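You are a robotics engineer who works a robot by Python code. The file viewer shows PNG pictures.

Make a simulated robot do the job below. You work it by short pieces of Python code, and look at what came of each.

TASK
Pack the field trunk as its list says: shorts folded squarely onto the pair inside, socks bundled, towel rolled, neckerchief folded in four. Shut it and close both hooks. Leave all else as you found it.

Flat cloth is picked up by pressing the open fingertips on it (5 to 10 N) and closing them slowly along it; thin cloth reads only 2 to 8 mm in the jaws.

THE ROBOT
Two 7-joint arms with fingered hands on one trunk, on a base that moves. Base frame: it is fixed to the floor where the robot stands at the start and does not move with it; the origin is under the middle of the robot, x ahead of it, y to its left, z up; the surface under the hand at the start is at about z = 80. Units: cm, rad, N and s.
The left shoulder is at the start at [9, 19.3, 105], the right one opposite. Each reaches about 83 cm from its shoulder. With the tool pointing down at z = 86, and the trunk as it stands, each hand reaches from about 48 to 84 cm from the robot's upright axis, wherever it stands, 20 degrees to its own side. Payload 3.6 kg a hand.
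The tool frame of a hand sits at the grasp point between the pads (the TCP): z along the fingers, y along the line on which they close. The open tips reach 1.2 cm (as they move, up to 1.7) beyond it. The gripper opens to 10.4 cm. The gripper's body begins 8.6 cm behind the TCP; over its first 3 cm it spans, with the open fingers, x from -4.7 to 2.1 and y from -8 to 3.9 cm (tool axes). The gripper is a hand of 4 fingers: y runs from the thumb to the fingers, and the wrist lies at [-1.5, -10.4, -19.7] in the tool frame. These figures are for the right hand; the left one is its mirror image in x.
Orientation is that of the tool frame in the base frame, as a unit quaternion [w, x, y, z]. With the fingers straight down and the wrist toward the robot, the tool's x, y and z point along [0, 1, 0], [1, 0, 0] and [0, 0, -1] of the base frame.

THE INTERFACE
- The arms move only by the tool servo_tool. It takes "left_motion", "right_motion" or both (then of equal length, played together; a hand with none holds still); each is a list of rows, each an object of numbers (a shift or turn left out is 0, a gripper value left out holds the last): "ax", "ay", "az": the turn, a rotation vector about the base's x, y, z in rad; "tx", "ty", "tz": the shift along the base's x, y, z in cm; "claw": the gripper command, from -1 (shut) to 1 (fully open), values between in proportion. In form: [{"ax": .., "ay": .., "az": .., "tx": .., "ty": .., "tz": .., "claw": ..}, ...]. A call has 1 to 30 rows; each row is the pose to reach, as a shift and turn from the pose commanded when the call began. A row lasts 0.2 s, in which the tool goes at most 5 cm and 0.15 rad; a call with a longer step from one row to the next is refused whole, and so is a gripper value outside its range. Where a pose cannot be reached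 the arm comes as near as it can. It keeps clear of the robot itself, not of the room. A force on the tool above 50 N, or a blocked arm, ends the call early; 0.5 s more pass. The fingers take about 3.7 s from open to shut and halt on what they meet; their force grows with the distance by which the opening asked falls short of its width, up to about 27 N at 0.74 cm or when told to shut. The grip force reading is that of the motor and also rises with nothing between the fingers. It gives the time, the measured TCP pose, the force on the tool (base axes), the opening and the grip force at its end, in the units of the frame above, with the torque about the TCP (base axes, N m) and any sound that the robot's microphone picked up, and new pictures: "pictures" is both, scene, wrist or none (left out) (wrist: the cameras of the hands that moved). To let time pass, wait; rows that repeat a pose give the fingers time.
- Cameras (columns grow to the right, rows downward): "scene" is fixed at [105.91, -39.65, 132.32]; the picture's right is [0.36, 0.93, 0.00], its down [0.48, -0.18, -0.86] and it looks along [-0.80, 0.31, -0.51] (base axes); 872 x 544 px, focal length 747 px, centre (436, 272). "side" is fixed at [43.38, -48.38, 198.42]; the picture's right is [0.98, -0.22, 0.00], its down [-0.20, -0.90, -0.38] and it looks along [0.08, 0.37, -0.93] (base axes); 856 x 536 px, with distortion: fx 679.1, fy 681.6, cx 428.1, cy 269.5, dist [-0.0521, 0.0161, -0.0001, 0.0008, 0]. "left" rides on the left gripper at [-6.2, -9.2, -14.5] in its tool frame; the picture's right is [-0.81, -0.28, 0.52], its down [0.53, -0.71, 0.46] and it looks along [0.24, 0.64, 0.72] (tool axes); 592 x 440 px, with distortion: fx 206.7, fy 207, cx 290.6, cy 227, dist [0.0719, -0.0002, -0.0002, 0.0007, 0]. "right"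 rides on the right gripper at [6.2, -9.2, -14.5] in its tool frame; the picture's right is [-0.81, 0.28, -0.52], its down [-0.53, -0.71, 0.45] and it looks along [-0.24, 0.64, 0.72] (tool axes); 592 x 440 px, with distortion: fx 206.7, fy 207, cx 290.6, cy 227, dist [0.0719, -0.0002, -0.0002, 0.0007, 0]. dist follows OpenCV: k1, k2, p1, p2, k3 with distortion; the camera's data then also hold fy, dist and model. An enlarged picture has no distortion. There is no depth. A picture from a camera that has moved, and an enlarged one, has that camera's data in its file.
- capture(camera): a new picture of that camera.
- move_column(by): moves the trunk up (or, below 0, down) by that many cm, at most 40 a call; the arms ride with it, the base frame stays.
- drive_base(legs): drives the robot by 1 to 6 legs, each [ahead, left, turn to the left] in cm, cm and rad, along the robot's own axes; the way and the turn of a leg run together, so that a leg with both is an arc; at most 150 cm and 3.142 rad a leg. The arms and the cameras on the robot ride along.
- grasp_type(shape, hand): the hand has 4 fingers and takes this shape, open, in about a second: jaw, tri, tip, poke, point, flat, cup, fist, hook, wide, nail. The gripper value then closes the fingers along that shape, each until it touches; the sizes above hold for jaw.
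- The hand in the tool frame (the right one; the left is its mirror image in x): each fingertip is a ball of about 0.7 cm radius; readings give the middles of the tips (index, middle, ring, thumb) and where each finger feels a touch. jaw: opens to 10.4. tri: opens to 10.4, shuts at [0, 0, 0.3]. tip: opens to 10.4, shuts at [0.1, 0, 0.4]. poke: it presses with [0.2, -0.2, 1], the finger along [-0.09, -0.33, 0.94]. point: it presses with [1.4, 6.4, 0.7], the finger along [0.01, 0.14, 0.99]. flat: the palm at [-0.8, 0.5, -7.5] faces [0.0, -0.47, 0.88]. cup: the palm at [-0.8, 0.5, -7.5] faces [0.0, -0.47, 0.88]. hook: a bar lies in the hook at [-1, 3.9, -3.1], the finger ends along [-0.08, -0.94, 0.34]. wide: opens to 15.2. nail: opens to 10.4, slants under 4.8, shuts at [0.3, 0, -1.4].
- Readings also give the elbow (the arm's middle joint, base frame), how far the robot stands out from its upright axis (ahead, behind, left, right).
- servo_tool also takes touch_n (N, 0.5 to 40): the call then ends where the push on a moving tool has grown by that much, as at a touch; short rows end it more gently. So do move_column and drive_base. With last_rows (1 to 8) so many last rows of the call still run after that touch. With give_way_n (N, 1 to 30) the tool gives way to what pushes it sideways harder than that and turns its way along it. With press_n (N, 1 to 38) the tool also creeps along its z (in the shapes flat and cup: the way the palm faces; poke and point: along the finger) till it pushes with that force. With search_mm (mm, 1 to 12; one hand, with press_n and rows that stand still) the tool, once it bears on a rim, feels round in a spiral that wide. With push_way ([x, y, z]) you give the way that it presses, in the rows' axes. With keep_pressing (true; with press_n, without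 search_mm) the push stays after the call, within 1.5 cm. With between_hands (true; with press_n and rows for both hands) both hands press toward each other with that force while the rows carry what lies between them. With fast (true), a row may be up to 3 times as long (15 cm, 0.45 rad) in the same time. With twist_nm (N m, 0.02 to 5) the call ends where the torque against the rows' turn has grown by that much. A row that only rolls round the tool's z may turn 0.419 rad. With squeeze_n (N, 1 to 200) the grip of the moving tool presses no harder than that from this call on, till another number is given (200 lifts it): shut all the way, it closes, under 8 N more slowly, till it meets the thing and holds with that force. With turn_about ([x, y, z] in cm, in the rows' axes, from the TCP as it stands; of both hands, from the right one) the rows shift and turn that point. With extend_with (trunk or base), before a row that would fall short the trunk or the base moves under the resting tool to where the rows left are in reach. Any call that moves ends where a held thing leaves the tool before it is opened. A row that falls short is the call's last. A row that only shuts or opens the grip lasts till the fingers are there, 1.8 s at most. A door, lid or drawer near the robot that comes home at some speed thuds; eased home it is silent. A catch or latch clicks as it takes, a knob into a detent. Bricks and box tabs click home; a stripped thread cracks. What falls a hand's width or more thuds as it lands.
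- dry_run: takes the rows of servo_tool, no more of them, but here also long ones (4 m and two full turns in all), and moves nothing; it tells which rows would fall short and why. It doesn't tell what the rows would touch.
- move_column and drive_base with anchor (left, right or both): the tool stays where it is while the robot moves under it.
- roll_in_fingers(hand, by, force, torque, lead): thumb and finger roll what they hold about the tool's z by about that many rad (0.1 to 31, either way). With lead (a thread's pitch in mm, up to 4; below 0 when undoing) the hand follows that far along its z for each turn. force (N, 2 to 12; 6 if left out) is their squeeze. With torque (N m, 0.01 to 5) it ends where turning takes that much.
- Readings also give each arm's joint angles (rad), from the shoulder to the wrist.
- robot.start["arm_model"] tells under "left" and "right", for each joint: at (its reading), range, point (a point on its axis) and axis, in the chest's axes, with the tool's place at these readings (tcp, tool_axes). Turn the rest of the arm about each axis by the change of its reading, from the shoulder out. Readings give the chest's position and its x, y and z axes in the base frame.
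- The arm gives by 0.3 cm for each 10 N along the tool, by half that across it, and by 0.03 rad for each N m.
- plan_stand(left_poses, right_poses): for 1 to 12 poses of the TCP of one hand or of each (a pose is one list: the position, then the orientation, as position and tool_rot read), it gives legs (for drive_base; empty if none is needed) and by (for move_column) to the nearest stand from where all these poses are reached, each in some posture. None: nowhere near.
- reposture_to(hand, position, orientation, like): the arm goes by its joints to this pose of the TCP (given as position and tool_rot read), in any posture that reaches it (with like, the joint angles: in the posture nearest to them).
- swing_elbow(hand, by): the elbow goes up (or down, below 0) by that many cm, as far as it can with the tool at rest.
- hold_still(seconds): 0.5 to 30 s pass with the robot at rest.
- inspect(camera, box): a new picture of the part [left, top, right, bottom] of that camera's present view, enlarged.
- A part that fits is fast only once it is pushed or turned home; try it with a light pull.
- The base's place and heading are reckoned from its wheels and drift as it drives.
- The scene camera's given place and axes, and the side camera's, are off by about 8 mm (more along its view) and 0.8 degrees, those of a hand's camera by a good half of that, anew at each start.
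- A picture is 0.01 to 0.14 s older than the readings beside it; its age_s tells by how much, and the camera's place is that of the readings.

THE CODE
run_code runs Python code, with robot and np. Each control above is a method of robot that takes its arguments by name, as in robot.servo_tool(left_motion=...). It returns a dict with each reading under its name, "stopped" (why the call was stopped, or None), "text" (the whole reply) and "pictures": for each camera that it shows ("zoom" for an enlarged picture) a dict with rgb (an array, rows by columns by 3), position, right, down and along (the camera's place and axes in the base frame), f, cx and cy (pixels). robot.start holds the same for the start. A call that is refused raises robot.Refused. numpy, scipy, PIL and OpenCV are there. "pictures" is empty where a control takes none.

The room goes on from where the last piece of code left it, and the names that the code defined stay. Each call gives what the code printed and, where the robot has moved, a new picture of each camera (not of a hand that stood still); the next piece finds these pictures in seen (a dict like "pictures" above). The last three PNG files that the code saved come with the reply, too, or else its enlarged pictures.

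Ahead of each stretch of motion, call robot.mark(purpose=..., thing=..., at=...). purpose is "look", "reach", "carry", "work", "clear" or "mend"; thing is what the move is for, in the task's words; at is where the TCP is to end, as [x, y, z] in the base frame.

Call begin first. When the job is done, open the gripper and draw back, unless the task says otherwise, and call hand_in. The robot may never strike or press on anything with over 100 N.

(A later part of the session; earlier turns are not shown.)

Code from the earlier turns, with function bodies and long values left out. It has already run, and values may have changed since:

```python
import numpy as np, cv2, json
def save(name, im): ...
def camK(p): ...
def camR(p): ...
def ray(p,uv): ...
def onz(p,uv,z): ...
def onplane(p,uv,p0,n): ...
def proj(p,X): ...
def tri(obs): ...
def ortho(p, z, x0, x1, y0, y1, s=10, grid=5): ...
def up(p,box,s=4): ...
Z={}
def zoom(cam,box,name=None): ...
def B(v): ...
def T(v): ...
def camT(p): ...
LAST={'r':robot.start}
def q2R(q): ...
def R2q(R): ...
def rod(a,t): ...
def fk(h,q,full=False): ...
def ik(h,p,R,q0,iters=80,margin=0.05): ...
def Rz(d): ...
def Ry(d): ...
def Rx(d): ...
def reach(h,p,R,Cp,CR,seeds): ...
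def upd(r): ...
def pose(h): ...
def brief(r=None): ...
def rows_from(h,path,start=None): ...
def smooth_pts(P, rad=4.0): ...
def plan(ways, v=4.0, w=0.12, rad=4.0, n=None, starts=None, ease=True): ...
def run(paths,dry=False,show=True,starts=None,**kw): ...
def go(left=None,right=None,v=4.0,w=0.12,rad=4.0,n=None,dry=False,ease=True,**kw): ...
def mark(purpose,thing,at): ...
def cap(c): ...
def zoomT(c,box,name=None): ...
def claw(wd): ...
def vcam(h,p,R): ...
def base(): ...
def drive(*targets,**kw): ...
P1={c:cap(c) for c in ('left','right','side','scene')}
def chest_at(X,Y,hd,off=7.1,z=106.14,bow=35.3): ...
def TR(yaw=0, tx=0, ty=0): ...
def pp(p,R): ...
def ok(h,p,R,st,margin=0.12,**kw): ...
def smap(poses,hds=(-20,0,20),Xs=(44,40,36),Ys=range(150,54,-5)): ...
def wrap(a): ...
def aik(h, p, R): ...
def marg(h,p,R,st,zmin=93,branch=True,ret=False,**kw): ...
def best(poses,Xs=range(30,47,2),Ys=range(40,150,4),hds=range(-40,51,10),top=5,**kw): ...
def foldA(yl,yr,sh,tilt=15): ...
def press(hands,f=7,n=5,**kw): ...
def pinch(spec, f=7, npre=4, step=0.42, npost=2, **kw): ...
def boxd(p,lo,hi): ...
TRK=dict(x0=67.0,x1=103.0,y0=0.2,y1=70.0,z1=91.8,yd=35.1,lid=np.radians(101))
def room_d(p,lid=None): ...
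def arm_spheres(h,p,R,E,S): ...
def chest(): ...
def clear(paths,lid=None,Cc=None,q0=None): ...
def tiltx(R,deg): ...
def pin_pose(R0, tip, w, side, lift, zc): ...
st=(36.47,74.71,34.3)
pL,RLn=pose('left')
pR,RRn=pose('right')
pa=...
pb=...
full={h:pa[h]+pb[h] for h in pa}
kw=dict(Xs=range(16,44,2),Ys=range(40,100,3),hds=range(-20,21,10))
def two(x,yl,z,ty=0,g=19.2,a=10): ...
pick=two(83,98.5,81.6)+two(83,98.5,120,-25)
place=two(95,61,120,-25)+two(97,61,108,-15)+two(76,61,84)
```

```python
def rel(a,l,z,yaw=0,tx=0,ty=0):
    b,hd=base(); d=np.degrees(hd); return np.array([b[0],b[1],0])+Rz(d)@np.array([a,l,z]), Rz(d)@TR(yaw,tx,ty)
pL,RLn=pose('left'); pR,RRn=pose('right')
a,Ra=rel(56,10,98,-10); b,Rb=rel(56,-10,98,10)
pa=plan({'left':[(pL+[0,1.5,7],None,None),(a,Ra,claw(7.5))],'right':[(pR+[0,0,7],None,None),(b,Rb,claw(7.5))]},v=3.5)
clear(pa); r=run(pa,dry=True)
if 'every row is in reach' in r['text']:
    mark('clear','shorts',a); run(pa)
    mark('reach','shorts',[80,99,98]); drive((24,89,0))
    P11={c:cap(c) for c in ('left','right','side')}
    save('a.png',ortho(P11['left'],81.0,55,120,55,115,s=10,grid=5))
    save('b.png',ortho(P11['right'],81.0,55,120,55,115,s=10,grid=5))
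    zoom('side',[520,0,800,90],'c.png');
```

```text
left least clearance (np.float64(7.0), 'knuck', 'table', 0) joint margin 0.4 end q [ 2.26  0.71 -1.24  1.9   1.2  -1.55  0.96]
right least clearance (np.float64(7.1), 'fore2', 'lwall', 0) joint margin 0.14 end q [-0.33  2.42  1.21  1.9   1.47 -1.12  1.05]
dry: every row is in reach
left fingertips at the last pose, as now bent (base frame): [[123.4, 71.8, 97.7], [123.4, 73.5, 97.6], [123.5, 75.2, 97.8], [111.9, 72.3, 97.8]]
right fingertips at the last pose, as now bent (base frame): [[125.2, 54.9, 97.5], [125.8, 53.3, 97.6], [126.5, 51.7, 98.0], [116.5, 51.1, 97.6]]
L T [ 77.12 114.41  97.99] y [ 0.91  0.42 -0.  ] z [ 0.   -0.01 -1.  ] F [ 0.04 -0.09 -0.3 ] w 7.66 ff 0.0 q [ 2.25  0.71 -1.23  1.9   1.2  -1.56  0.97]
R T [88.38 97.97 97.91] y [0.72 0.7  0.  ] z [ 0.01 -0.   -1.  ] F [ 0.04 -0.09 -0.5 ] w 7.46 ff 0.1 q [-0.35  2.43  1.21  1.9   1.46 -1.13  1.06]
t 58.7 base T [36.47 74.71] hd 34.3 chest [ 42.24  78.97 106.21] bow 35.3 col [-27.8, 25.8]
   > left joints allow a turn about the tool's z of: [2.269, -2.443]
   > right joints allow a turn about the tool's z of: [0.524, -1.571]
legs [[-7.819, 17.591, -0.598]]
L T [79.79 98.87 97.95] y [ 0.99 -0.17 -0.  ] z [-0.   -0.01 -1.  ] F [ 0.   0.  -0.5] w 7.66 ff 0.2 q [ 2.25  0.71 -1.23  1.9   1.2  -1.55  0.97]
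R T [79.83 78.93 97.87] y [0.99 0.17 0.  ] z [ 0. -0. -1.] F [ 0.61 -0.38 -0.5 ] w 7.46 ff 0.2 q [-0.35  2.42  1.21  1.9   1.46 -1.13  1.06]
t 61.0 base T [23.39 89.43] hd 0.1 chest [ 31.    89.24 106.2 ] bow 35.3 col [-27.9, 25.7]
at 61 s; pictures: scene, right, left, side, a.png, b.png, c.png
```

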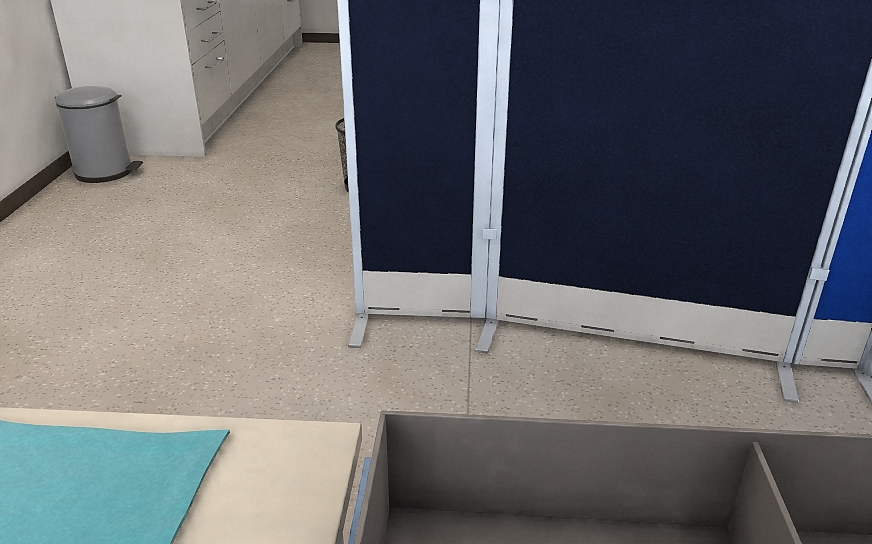

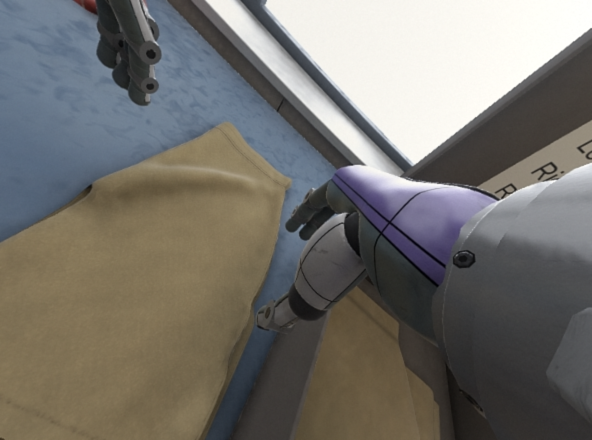

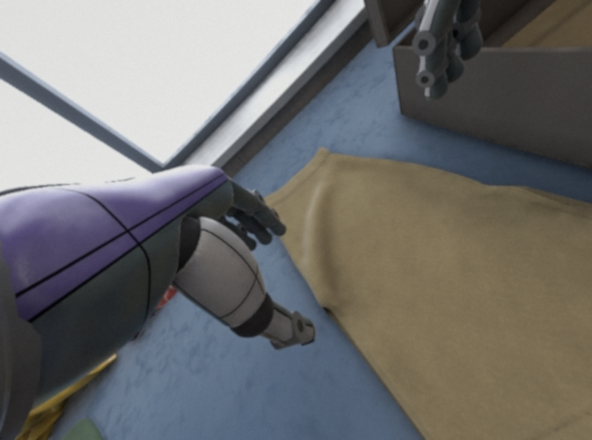

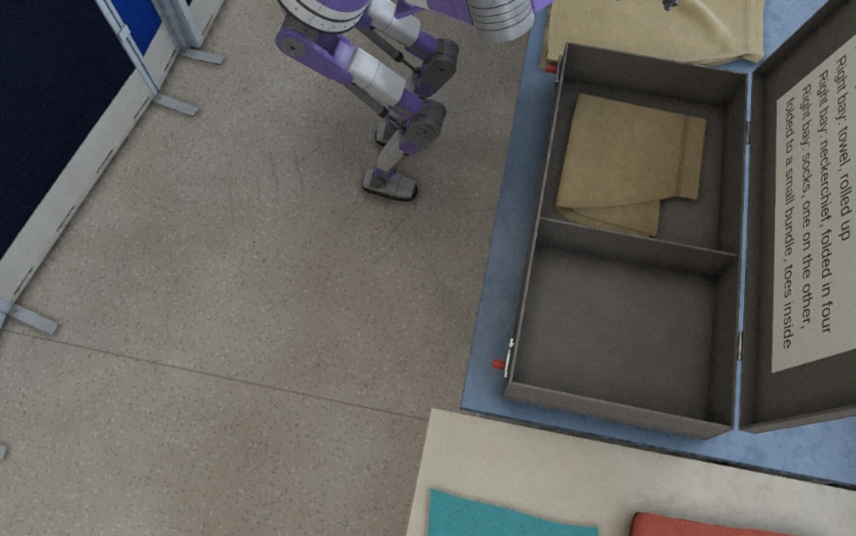

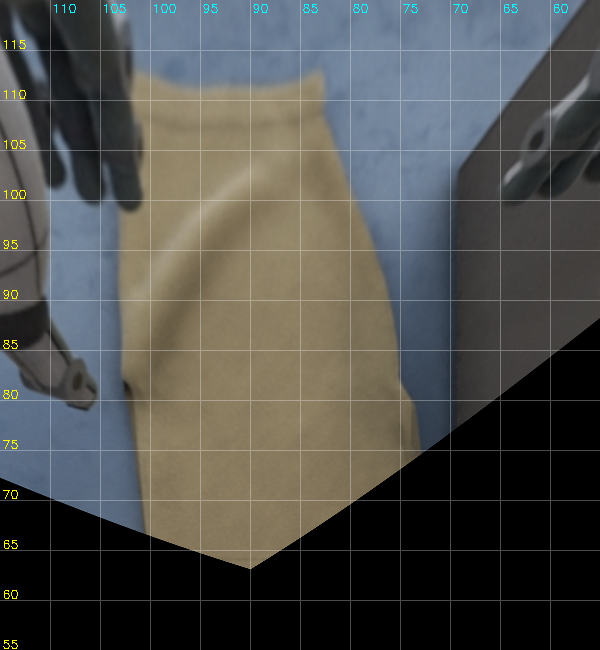

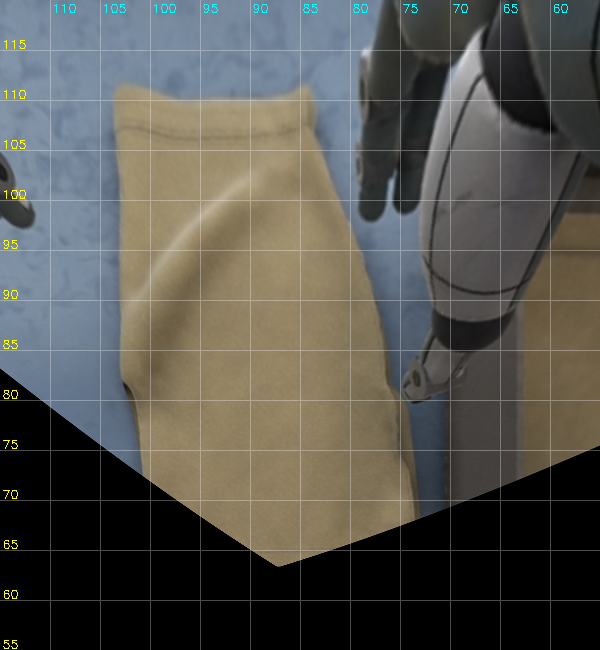

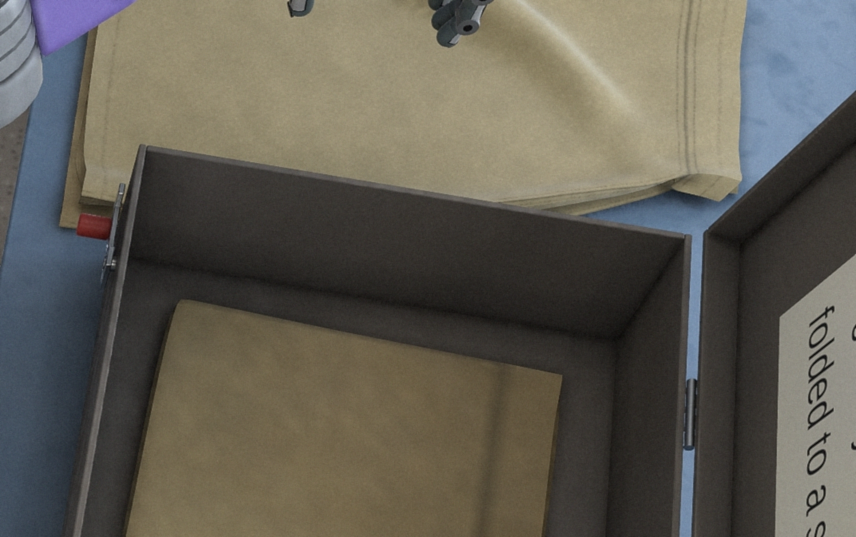

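```python
mark('reach','shorts',[83,98.3,81.6])
go(left=[([83,98.3,88],TR(-10)),([83,98.3,82.3],TR(-10))],right=[([83,79.3,88],TR(10)),([83,79.3,82.3],TR(10))],v=3,show=False)
pinch({'left':0,'right':0},f=9,npre=8,step=0.45)
print(LAST['r']['left_fingertips'],LAST['r']['right_fingertips'])
zoom('left',[180,170,420,380],'a.png'); zoom('right',[170,170,410,380],'b.png');
```

```text
L T [82.92 98.16 81.46] y [ 0.98 -0.17  0.01] z [ 0.01 -0.01 -1.  ] F [-0.67 -2.39  9.9 ] w 1.08 ff 27.4 q [ 1.93  0.69 -1.38  1.84  0.85 -1.27  1.01]
R T [82.94 79.57 81.37] y [0.98 0.18 0.01] z [ 0.01  0.   -1.  ] F [-0.37  3.24  9.  ] w 1.18 ff 26.9 q [-0.66  2.5   1.05  1.84  1.03 -0.88  1.3 ]
t 75.1 base T [23.37 89.46] hd -0.0 chest [ 30.81  89.34 106.22] bow 35.2 col [-27.9, 25.7]
   > left joints allow a turn about the tool's z of: [2.269, -2.443]
   > right joints allow a turn about the tool's z of: [0.349, -0.524]
[[-0.44, 1.41, 0.36], [1.09, 1.2, 0.4], [2.84, 1.12, 0.1], [0.03, -0.59, 0.14]] [[0.18, 1.38, 0.29], [-1.08, 1.24, 0.3], [-2.87, 1.06, 0.13], [0.04, -0.65, 0.14]]
at 76 s; pictures: scene, right, left, side, a.png, b.png
```

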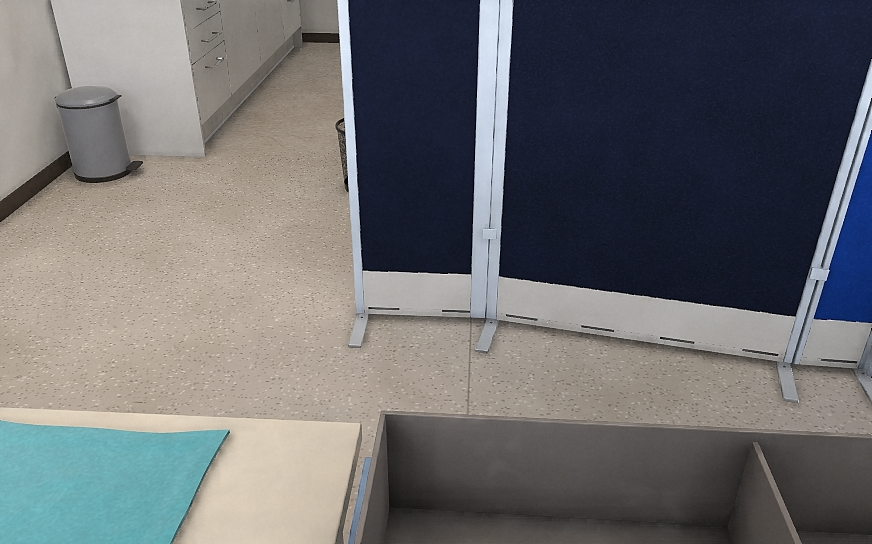

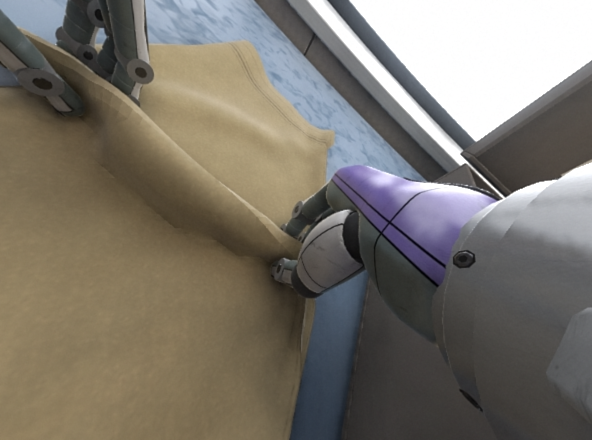

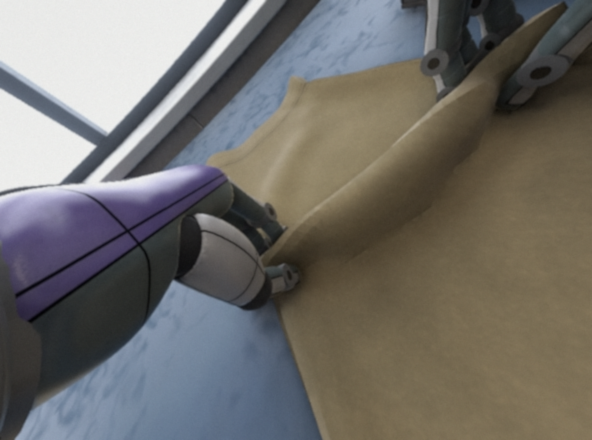

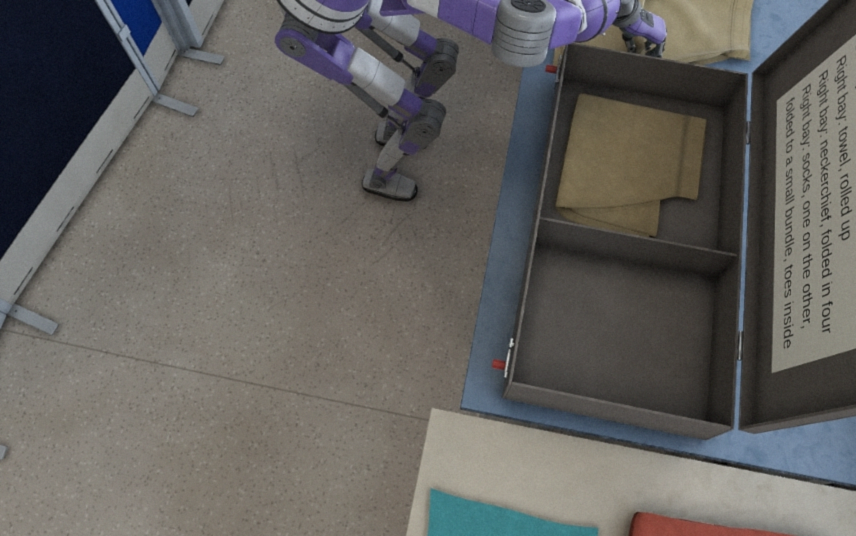

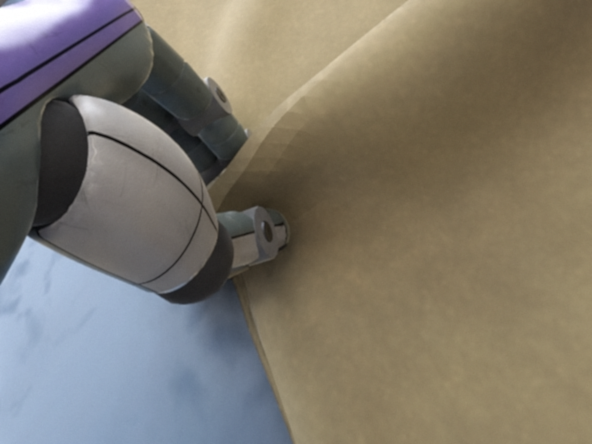

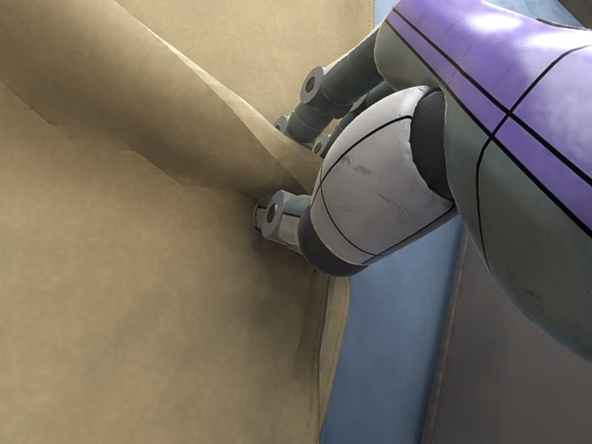

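```python
mark('carry','shorts',[83,98,120])
pa=plan({'left':[([83,97.9,92],TR(-10))],'right':[([83,79.8,92],TR(10))]},v=2)
run(pa); print(LAST['r']['left_gripper_width'],LAST['r']['right_gripper_width'])
zoom('side',[520,0,800,90],'c.png');
```

```text
L T [82.96 98.06 91.38] y [ 0.99 -0.17 -0.01] z [-0.01  0.01 -1.  ] F [ 0.12 -0.27 -0.9 ] w 0.55 ff 26.7 q [ 2.12  0.66 -1.28  1.81  1.06 -1.45  0.94]
R T [82.95 79.63 91.42] y [ 0.99  0.17 -0.01] z [-0.01 -0.   -1.  ] F [ 0.4  -0.15 -1.3 ] w 0.91 ff 26.7 q [-0.5   2.48  1.18  1.81  1.33 -1.03  1.09]
t 78.2 base T [23.37 89.46] hd -0.0 chest [ 30.97  89.32 106.17] bow 35.3 col [-27.9, 25.7]
   > left joints allow a turn about the tool's z of: [2.269, -2.269]
   > right joints allow a turn about the tool's z of: [0.349, -1.396]
0.55 0.91
at 78 s; pictures: scene, right, left, side, c.png
```

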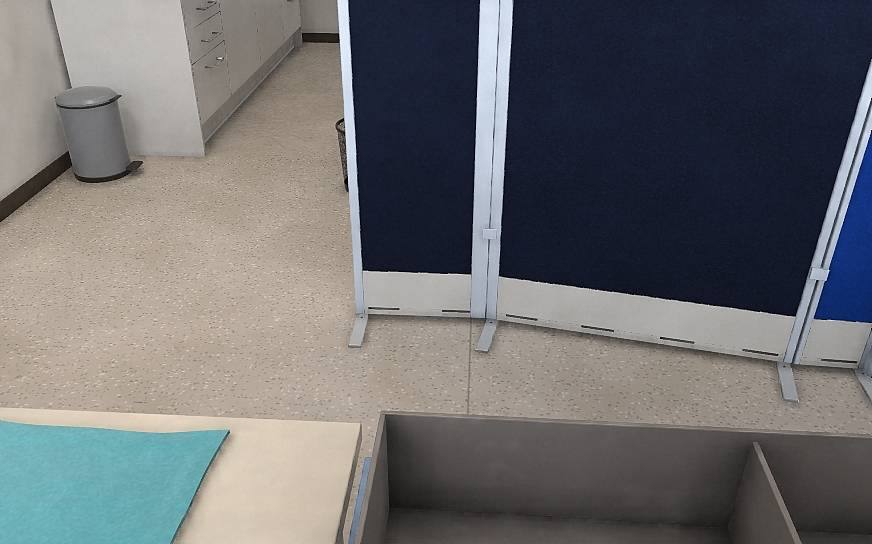

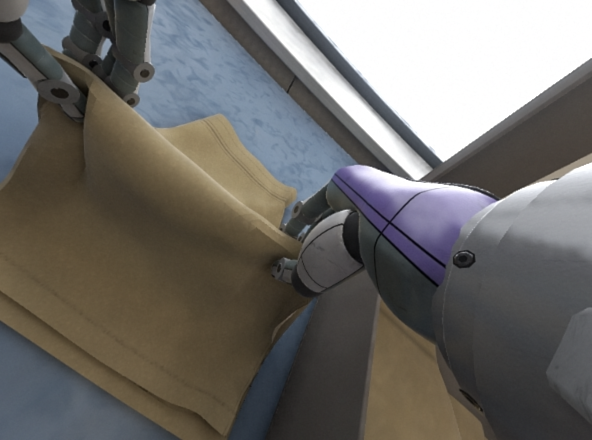

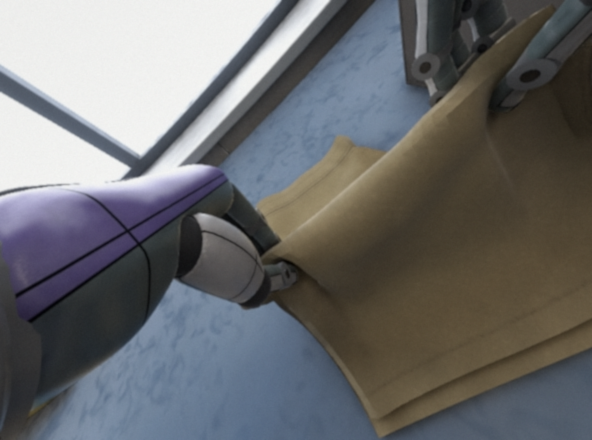

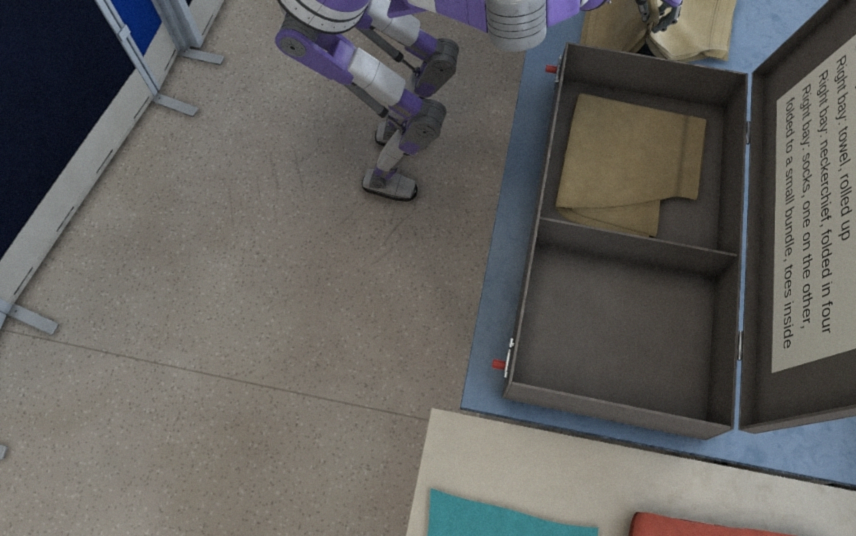

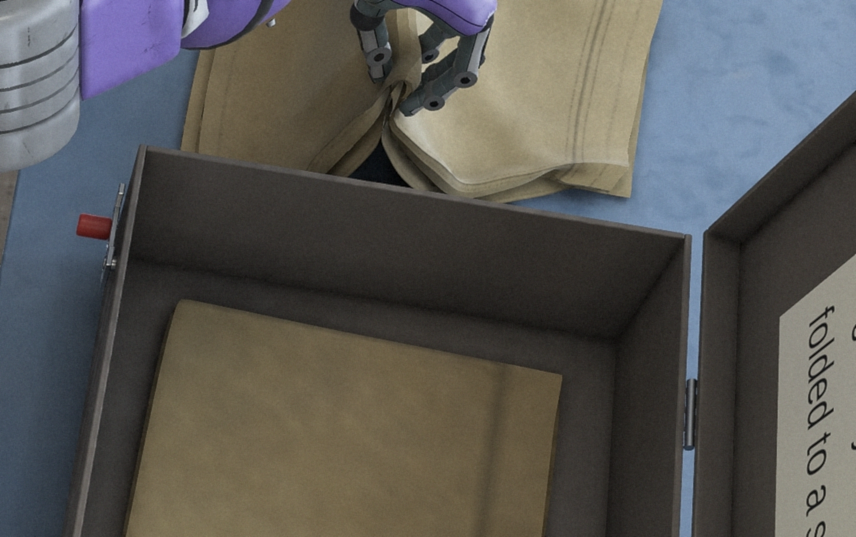

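```python
mark('carry','shorts',[85,98,121])
pa=plan({'left':[([83,98.0,104],TR(-10,0,-5)),([85,98.0,121],TR(-10,0,-22))],'right':[([83,79.7,104],TR(10,0,-5)),([85,79.7,121],TR(10,0,-22))]},v=3)
clear(pa); r=run(pa,dry=True)
if 'every row is in reach' in r['text']:
    run(pa)
    zoom('side',[520,0,800,120],'c.png');
```

```text
left least clearance (np.float64(16.7), 'knuck', 'table', 0) joint margin 0.38 end q [ 2.59  0.51 -1.11  1.52  1.1  -1.58  0.72]
right least clearance (np.float64(8.5), 'knuck', 'lwall', 0) joint margin 0.02 end q [-0.25  2.55  1.57  1.53  1.38 -1.3   0.8 ]
dry: every row is in reach
left fingertips at the last pose, as now bent (base frame): [[119.0, 53.3, 121.1], [119.4, 54.5, 121.1], [120.0, 56.0, 121.4], [117.5, 54.2, 120.7]]
right fingertips at the last pose, as now bent (base frame): [[111.8, 38.0, 120.9], [111.3, 36.1, 121.2], [110.5, 34.6, 121.5], [109.8, 37.8, 120.6]]
L T [ 85.02  98.03 121.05] y [ 0.91 -0.17  0.37] z [ 0.37 -0.   -0.93] F [-0.01 -0.22 -1.3 ] w 0.5 ff 27.0 q [ 2.58  0.51 -1.1   1.52  1.09 -1.58  0.72]
R T [ 85.01  79.67 121.01] y [0.91 0.18 0.37] z [ 0.38  0.   -0.93] F [ 0.26 -0.1  -1.5 ] w 0.86 ff 26.8 q [-0.13  2.55  1.39  1.53  1.47 -1.19  0.82]
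t 81.0 base T [23.37 89.46] hd -0.0 chest [ 30.97  89.32 106.17] bow 35.3 col [-27.9, 25.7]
   > left joints allow a turn about the tool's z of: [1.571, -1.571]
   > right joints allow a turn about the tool's z of: [0.0, -0.873]
at 82 s; pictures: scene, right, left, side, c.png
```

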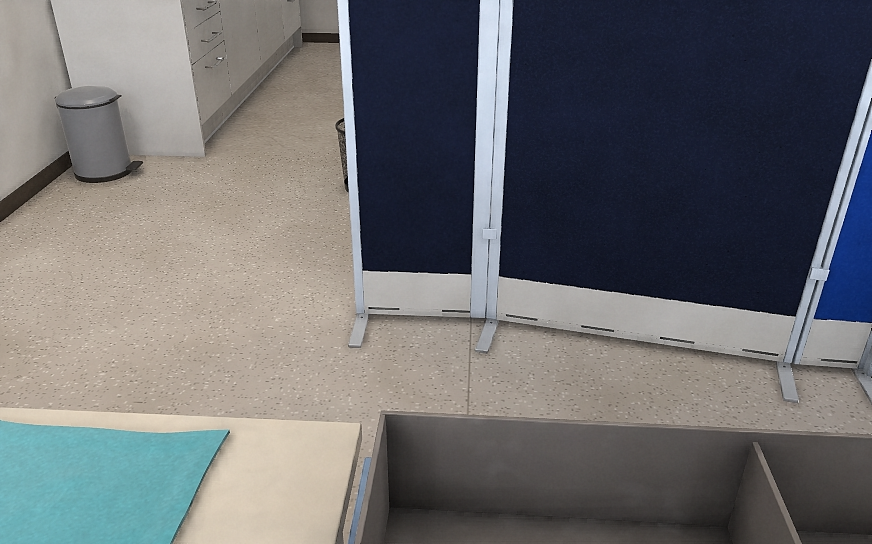

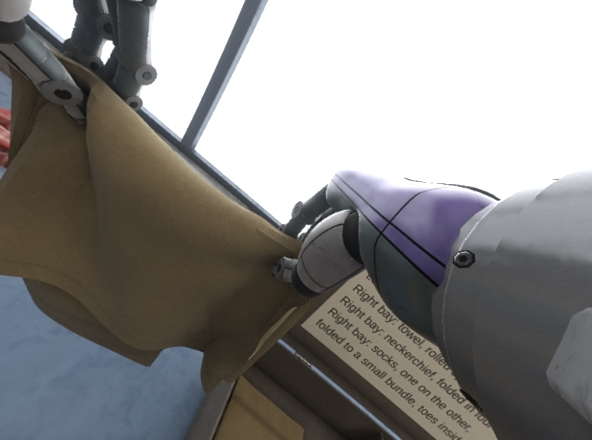

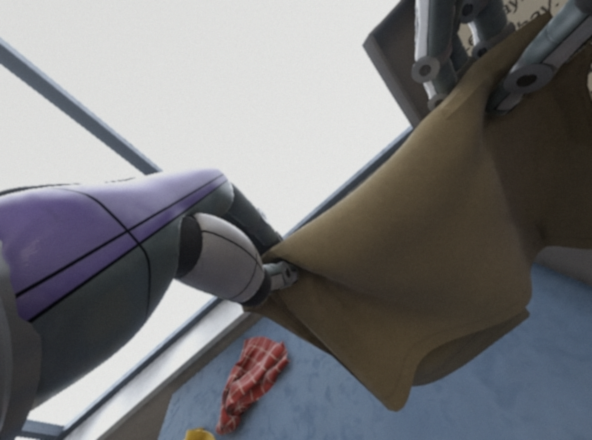

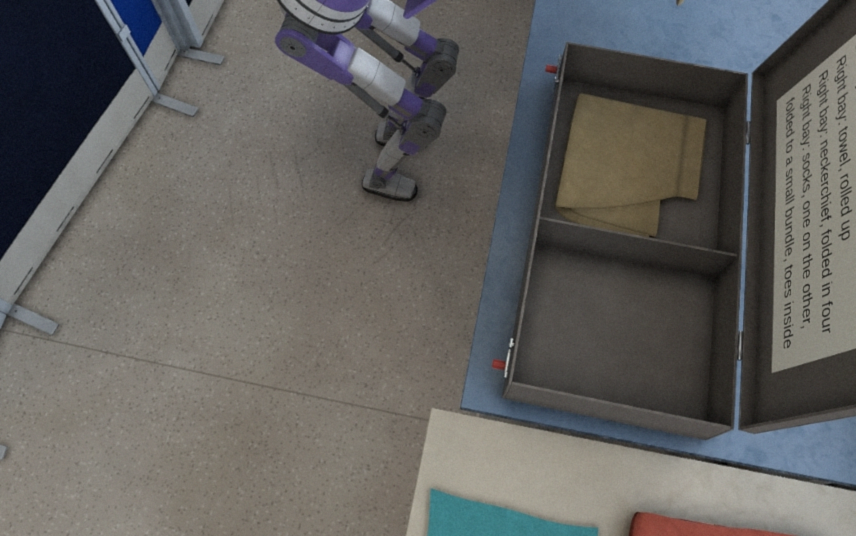

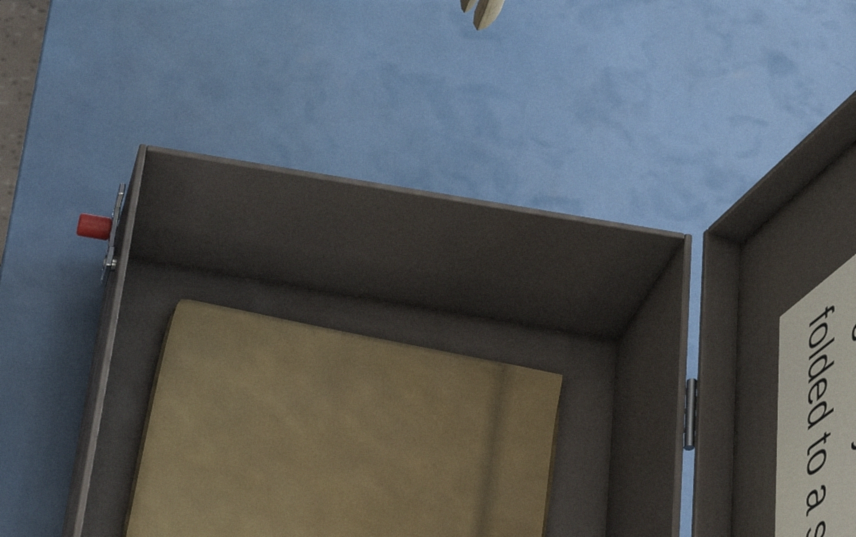

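```python
mark('carry','shorts',[85,61.7,121])
drive((23.9,53.1,0))
P12={c:cap(c) for c in ('left','right','side')}
zoom('side',[500,0,800,270],'c.png');
```

```text
legs [[0.533, -36.364, 0.0]]
L T [ 85.45  61.02 120.99] y [ 0.91 -0.18  0.37] z [ 0.37 -0.   -0.93] F [-0.02 -0.45 -1.  ] w 0.5 ff 26.6 q [ 2.58  0.51 -1.1   1.52  1.09 -1.58  0.72]
R T [ 85.36  42.66 120.94] y [0.91 0.17 0.37] z [ 0.38  0.   -0.93] F [ 0.49 -0.11 -1.2 ] w 0.86 ff 27.2 q [-0.13  2.55  1.39  1.53  1.47 -1.19  0.82]
t 86.3 base T [23.78 52.82] hd -0.4 chest [ 31.32  52.51 106.17] bow 35.3 col [-27.8, 25.8]
at 88 s; pictures: scene, right, left, side, c.png
```

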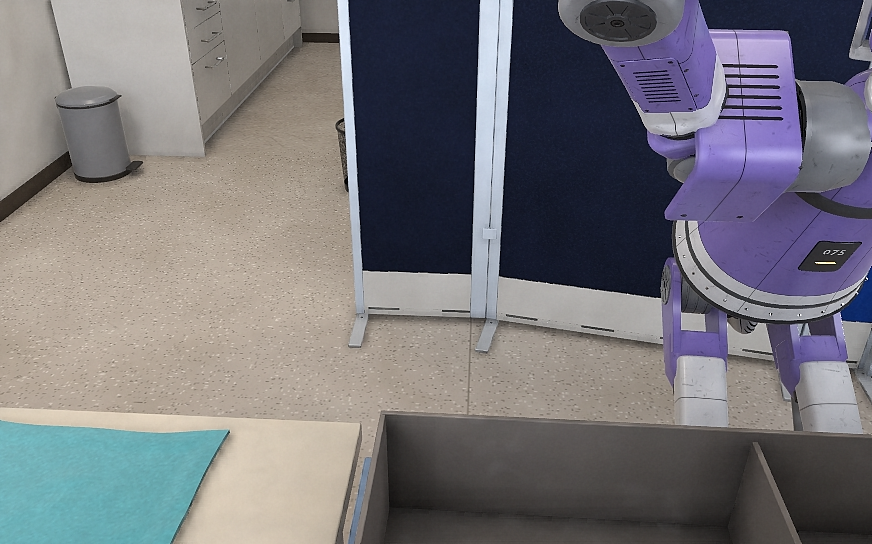

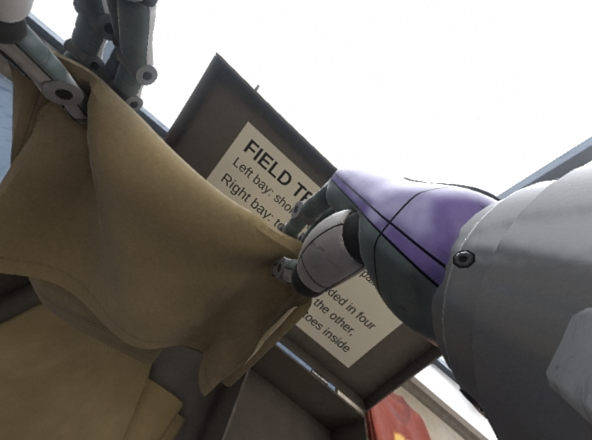

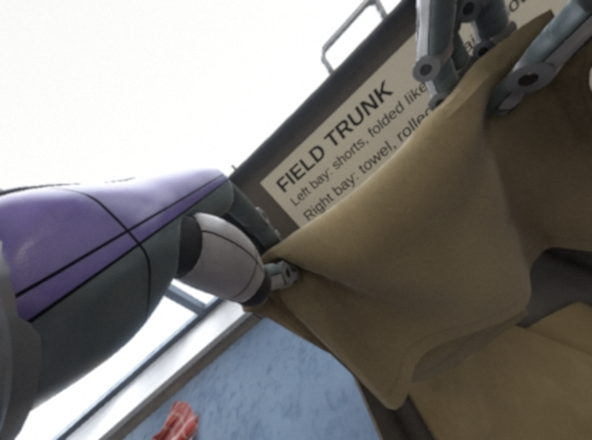

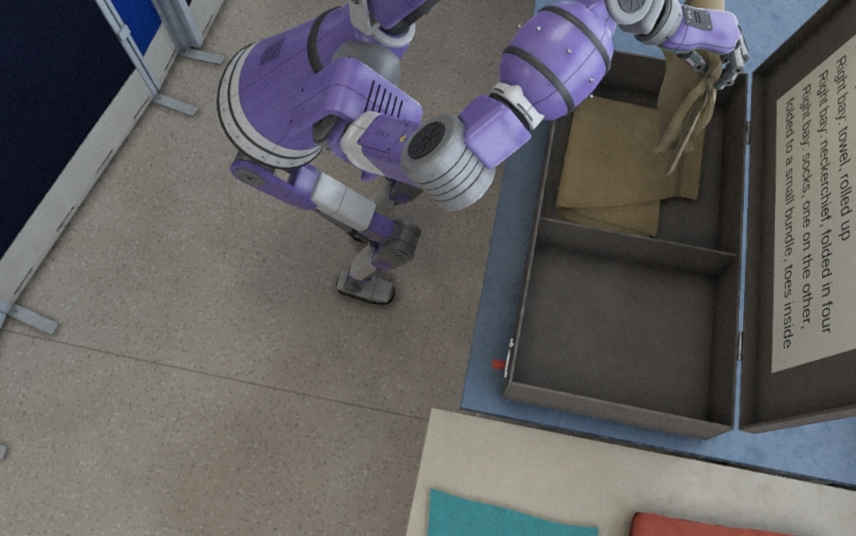

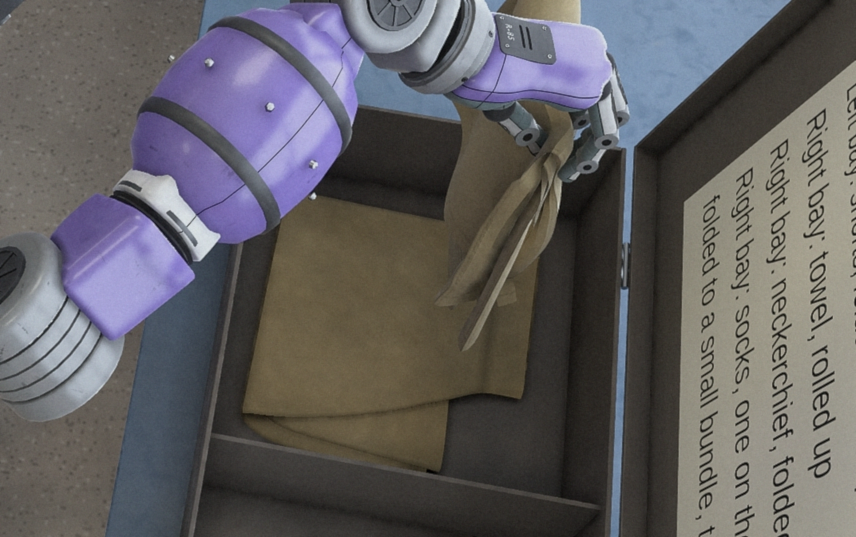

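```python
def draw(p,segs,s=2,col=(0,255,0),im=None):
    if im is None: im=cv2.resize(p['rgb'],None,fx=s,fy=s,interpolation=cv2.INTER_CUBIC)
    for a,b in segs:
        P=np.linspace(a,b,20); Xc=(P-np.array(p['position']))@camR(p).T; okk=(Xc[:,2]>1)&(np.hypot(Xc[:,0],Xc[:,1])<2.2*Xc[:,2])
        if okk.sum()<2: continue
        uv=(proj(p,P[okk])+0.5)*s-0.5; cv2.polylines(im,[np.round(uv).astype(np.int32)],False,col,1,cv2.LINE_AA)
    return im
def trunk_segs(k=None):
    k=k or TRK; x0,x1,y0,y1,z1,yd=k['x0'],k['x1'],k['y0'],k['y1'],k['z1'],k['yd']; S=[]
    c=[[x0,y0],[x1,y0],[x1,y1],[x0,y1]]
    for i in range(4):
        S+=[(c[i]+[z1],c[(i+1)%4]+[z1]),(c[i]+[80],c[i]+[z1])]
    S.append(([x0,yd,z1],[x1,yd,z1])); return S
z1=camT(Z['s1'])
PAIR=[onz(z1,uv,z) for uv,z in (((291,192),81.5),((543,241),81.5),((524,399),81.5),((482,394),81.5),((245,412),81.5))]; print(np.array(PAIR))
ps=[(PAIR[i],PAIR[(i+1)%5]) for i in range(5)]
save('a.png',draw(P12['right'],trunk_segs()+ps)); save('b.png',draw(P12['left'],trunk_segs()+ps)); save('c.png',draw(P1['right'],trunk_segs()+ps))
```

```text
[[72.56 66.02 81.5 ]
 [99.23 65.22 81.5 ]
 [98.32 45.89 81.5 ]
 [94.18 45.61 81.5 ]
 [71.28 38.77 81.5 ]]
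at 88 s; pictures: a.png, b.png, c.png
```

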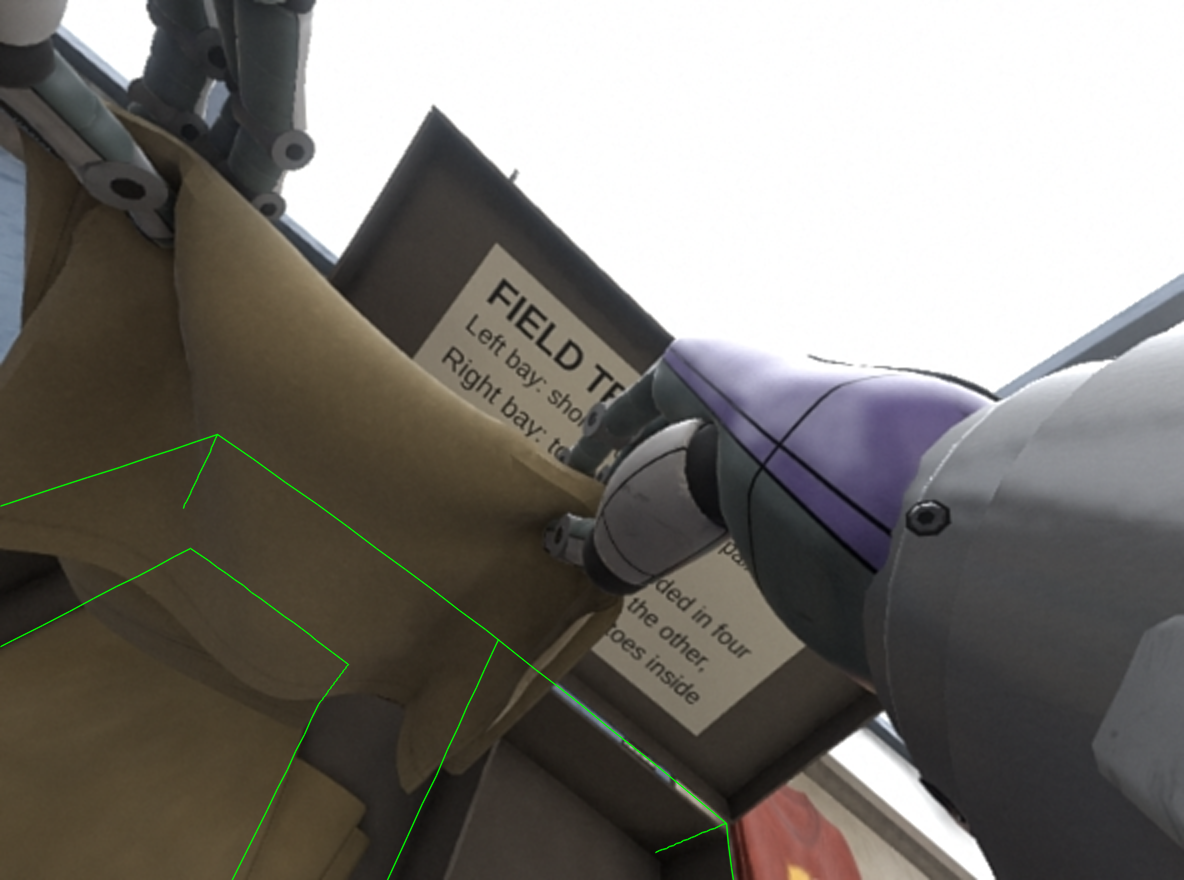

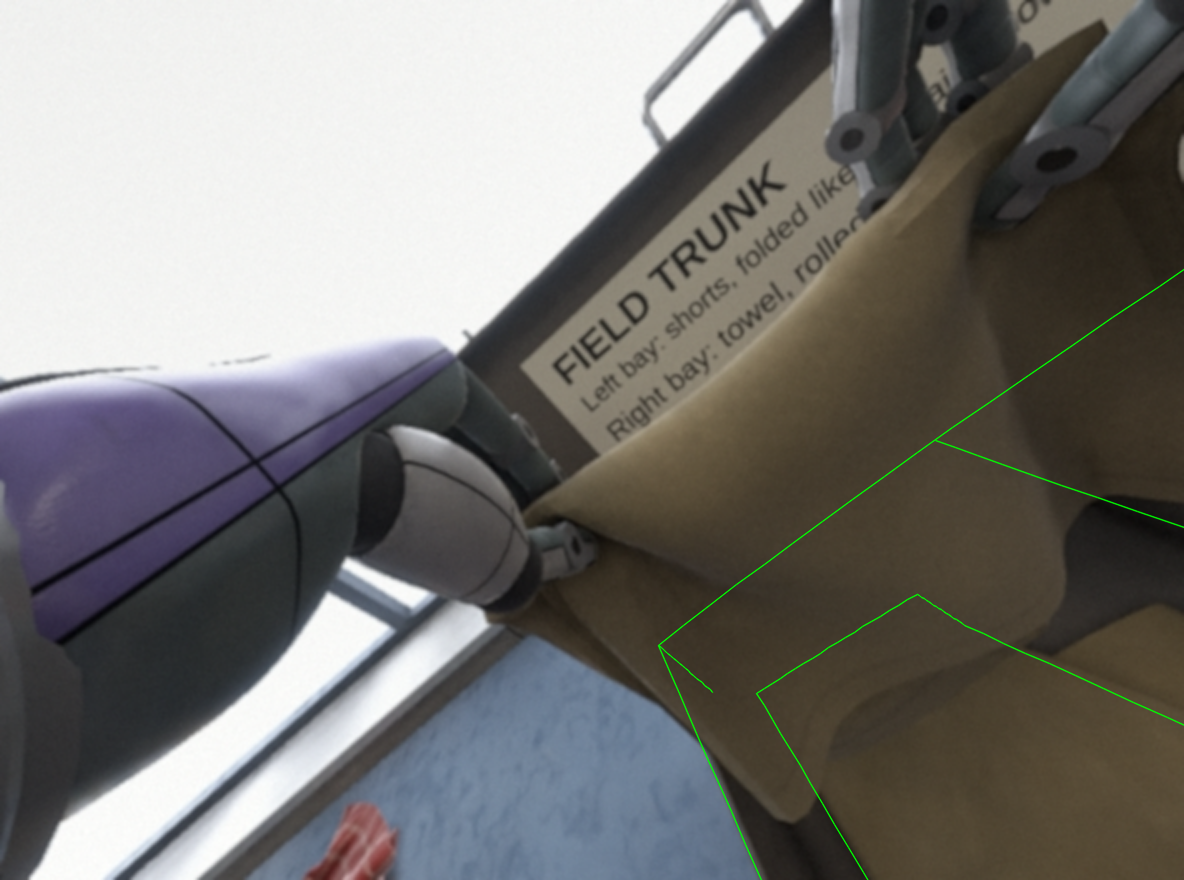

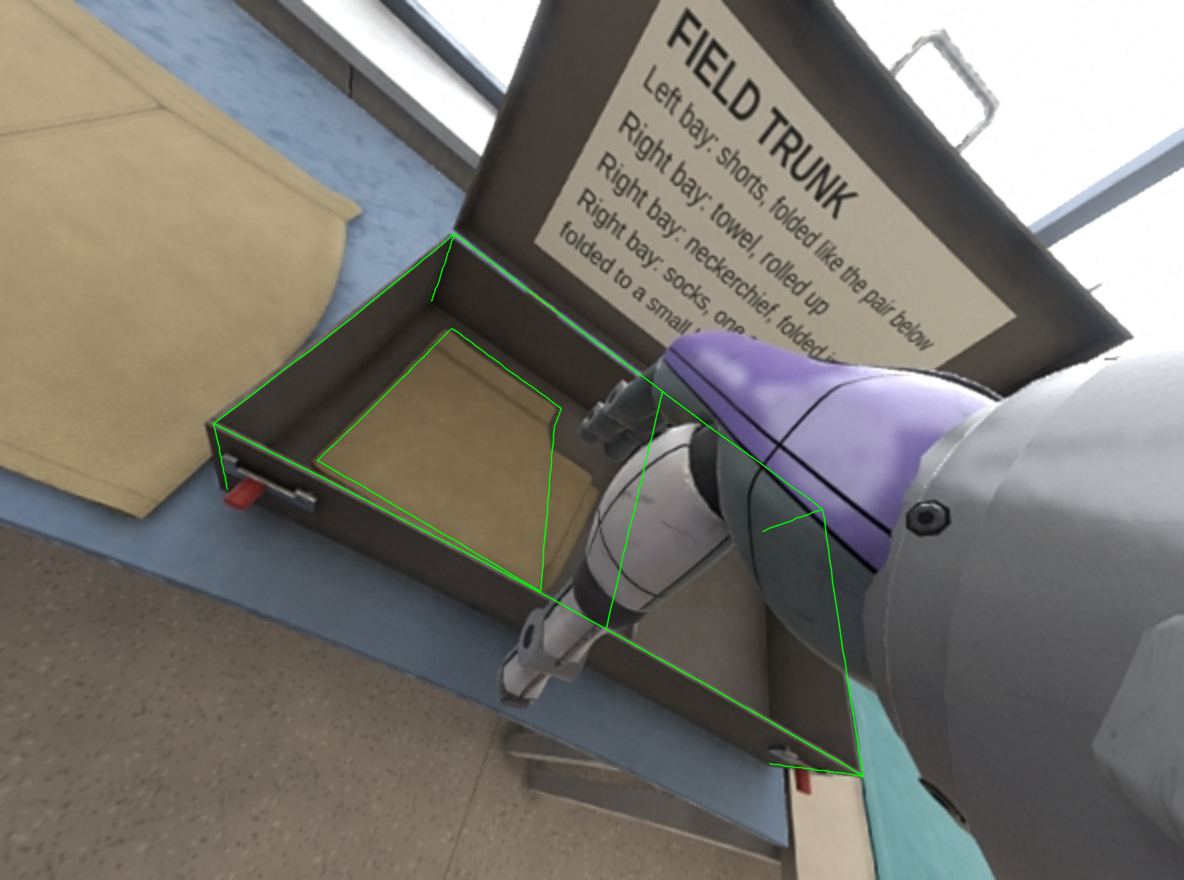

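```python
TRK['yd']=30.4
W=[(95,115,-22),(100.3,108.5,-18),(96,104.7,-14),(92.5,100.2,-10),(87,96,-7),(79,88.5,-2),(75.8,85.2,0)]
def lay(W,dx=0.6):
    return {'left':[([x+dx/2,60.8,z],TR(-10,0,t)) for x,z,t in W],'right':[([x-dx/2,42.45,z],TR(10,0,t)) for x,z,t in W]}
full=plan(lay(W),v=2,rad=3); clear(full); r=run(full,dry=True)
if 'every row is in reach' in r['text']:
    mark('carry','shorts',[76.1,60.8,85.2])
    run(plan(lay(W[:4]),v=1.8,rad=3))
    zoom('side',[540,40,800,270],'c.png');
```

```text
left least clearance (np.float64(1.6), 'thumbbase', 'front', 28) joint margin 0.37 end q [ 1.97  0.77 -1.32  2.14  0.9  -1.47  1.16]
right ik miss row 2 0.7
right ik miss row 3 1.1
right ik miss row 4 2.1
right ik miss row 5 2.9
right ik miss row 6 3.6
right ik miss row 7 4.2
right ik miss row 8 4.9
right ik miss row 9 5.6
right ik miss row 10 5.7
right ik miss row 11 4.8
right ik miss row 12 3.8
right ik miss row 13 2.8
right ik miss row 14 1.3
right ik miss row 15 0.6
right least clearance (np.float64(1.0), 'thumbbase', 'front', 28) joint margin 0.02 end q [-0.84  2.31  1.44  2.17  0.99 -1.26  1.28]
dry: right hand would fall short: row 3, 4, 5, 6, 7, 8, 9, 10, 11, 12, 13, 14, 15, 16 (row 3: joint 2 at its end (1 is at the shoulder); short by 1.4 cm and 0.0 rad; another posture of the arm reaches the last pose; with extend_with the robot looks for a place from which the rows are in reach)
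left fingertips at the last pose, as now bent (base frame): [[95.5, 23.1, 84.8], [95.9, 24.4, 84.9], [96.5, 25.9, 85.1], [93.9, 24.0, 85.1]]
right fingertips at the last pose, as now bent (base frame): [[87.6, 8.2, 84.8], [87.3, 6.3, 84.8], [86.4, 4.7, 85.1], [85.8, 8.0, 85.1]]
at 88 s; pictures: scene, side
```

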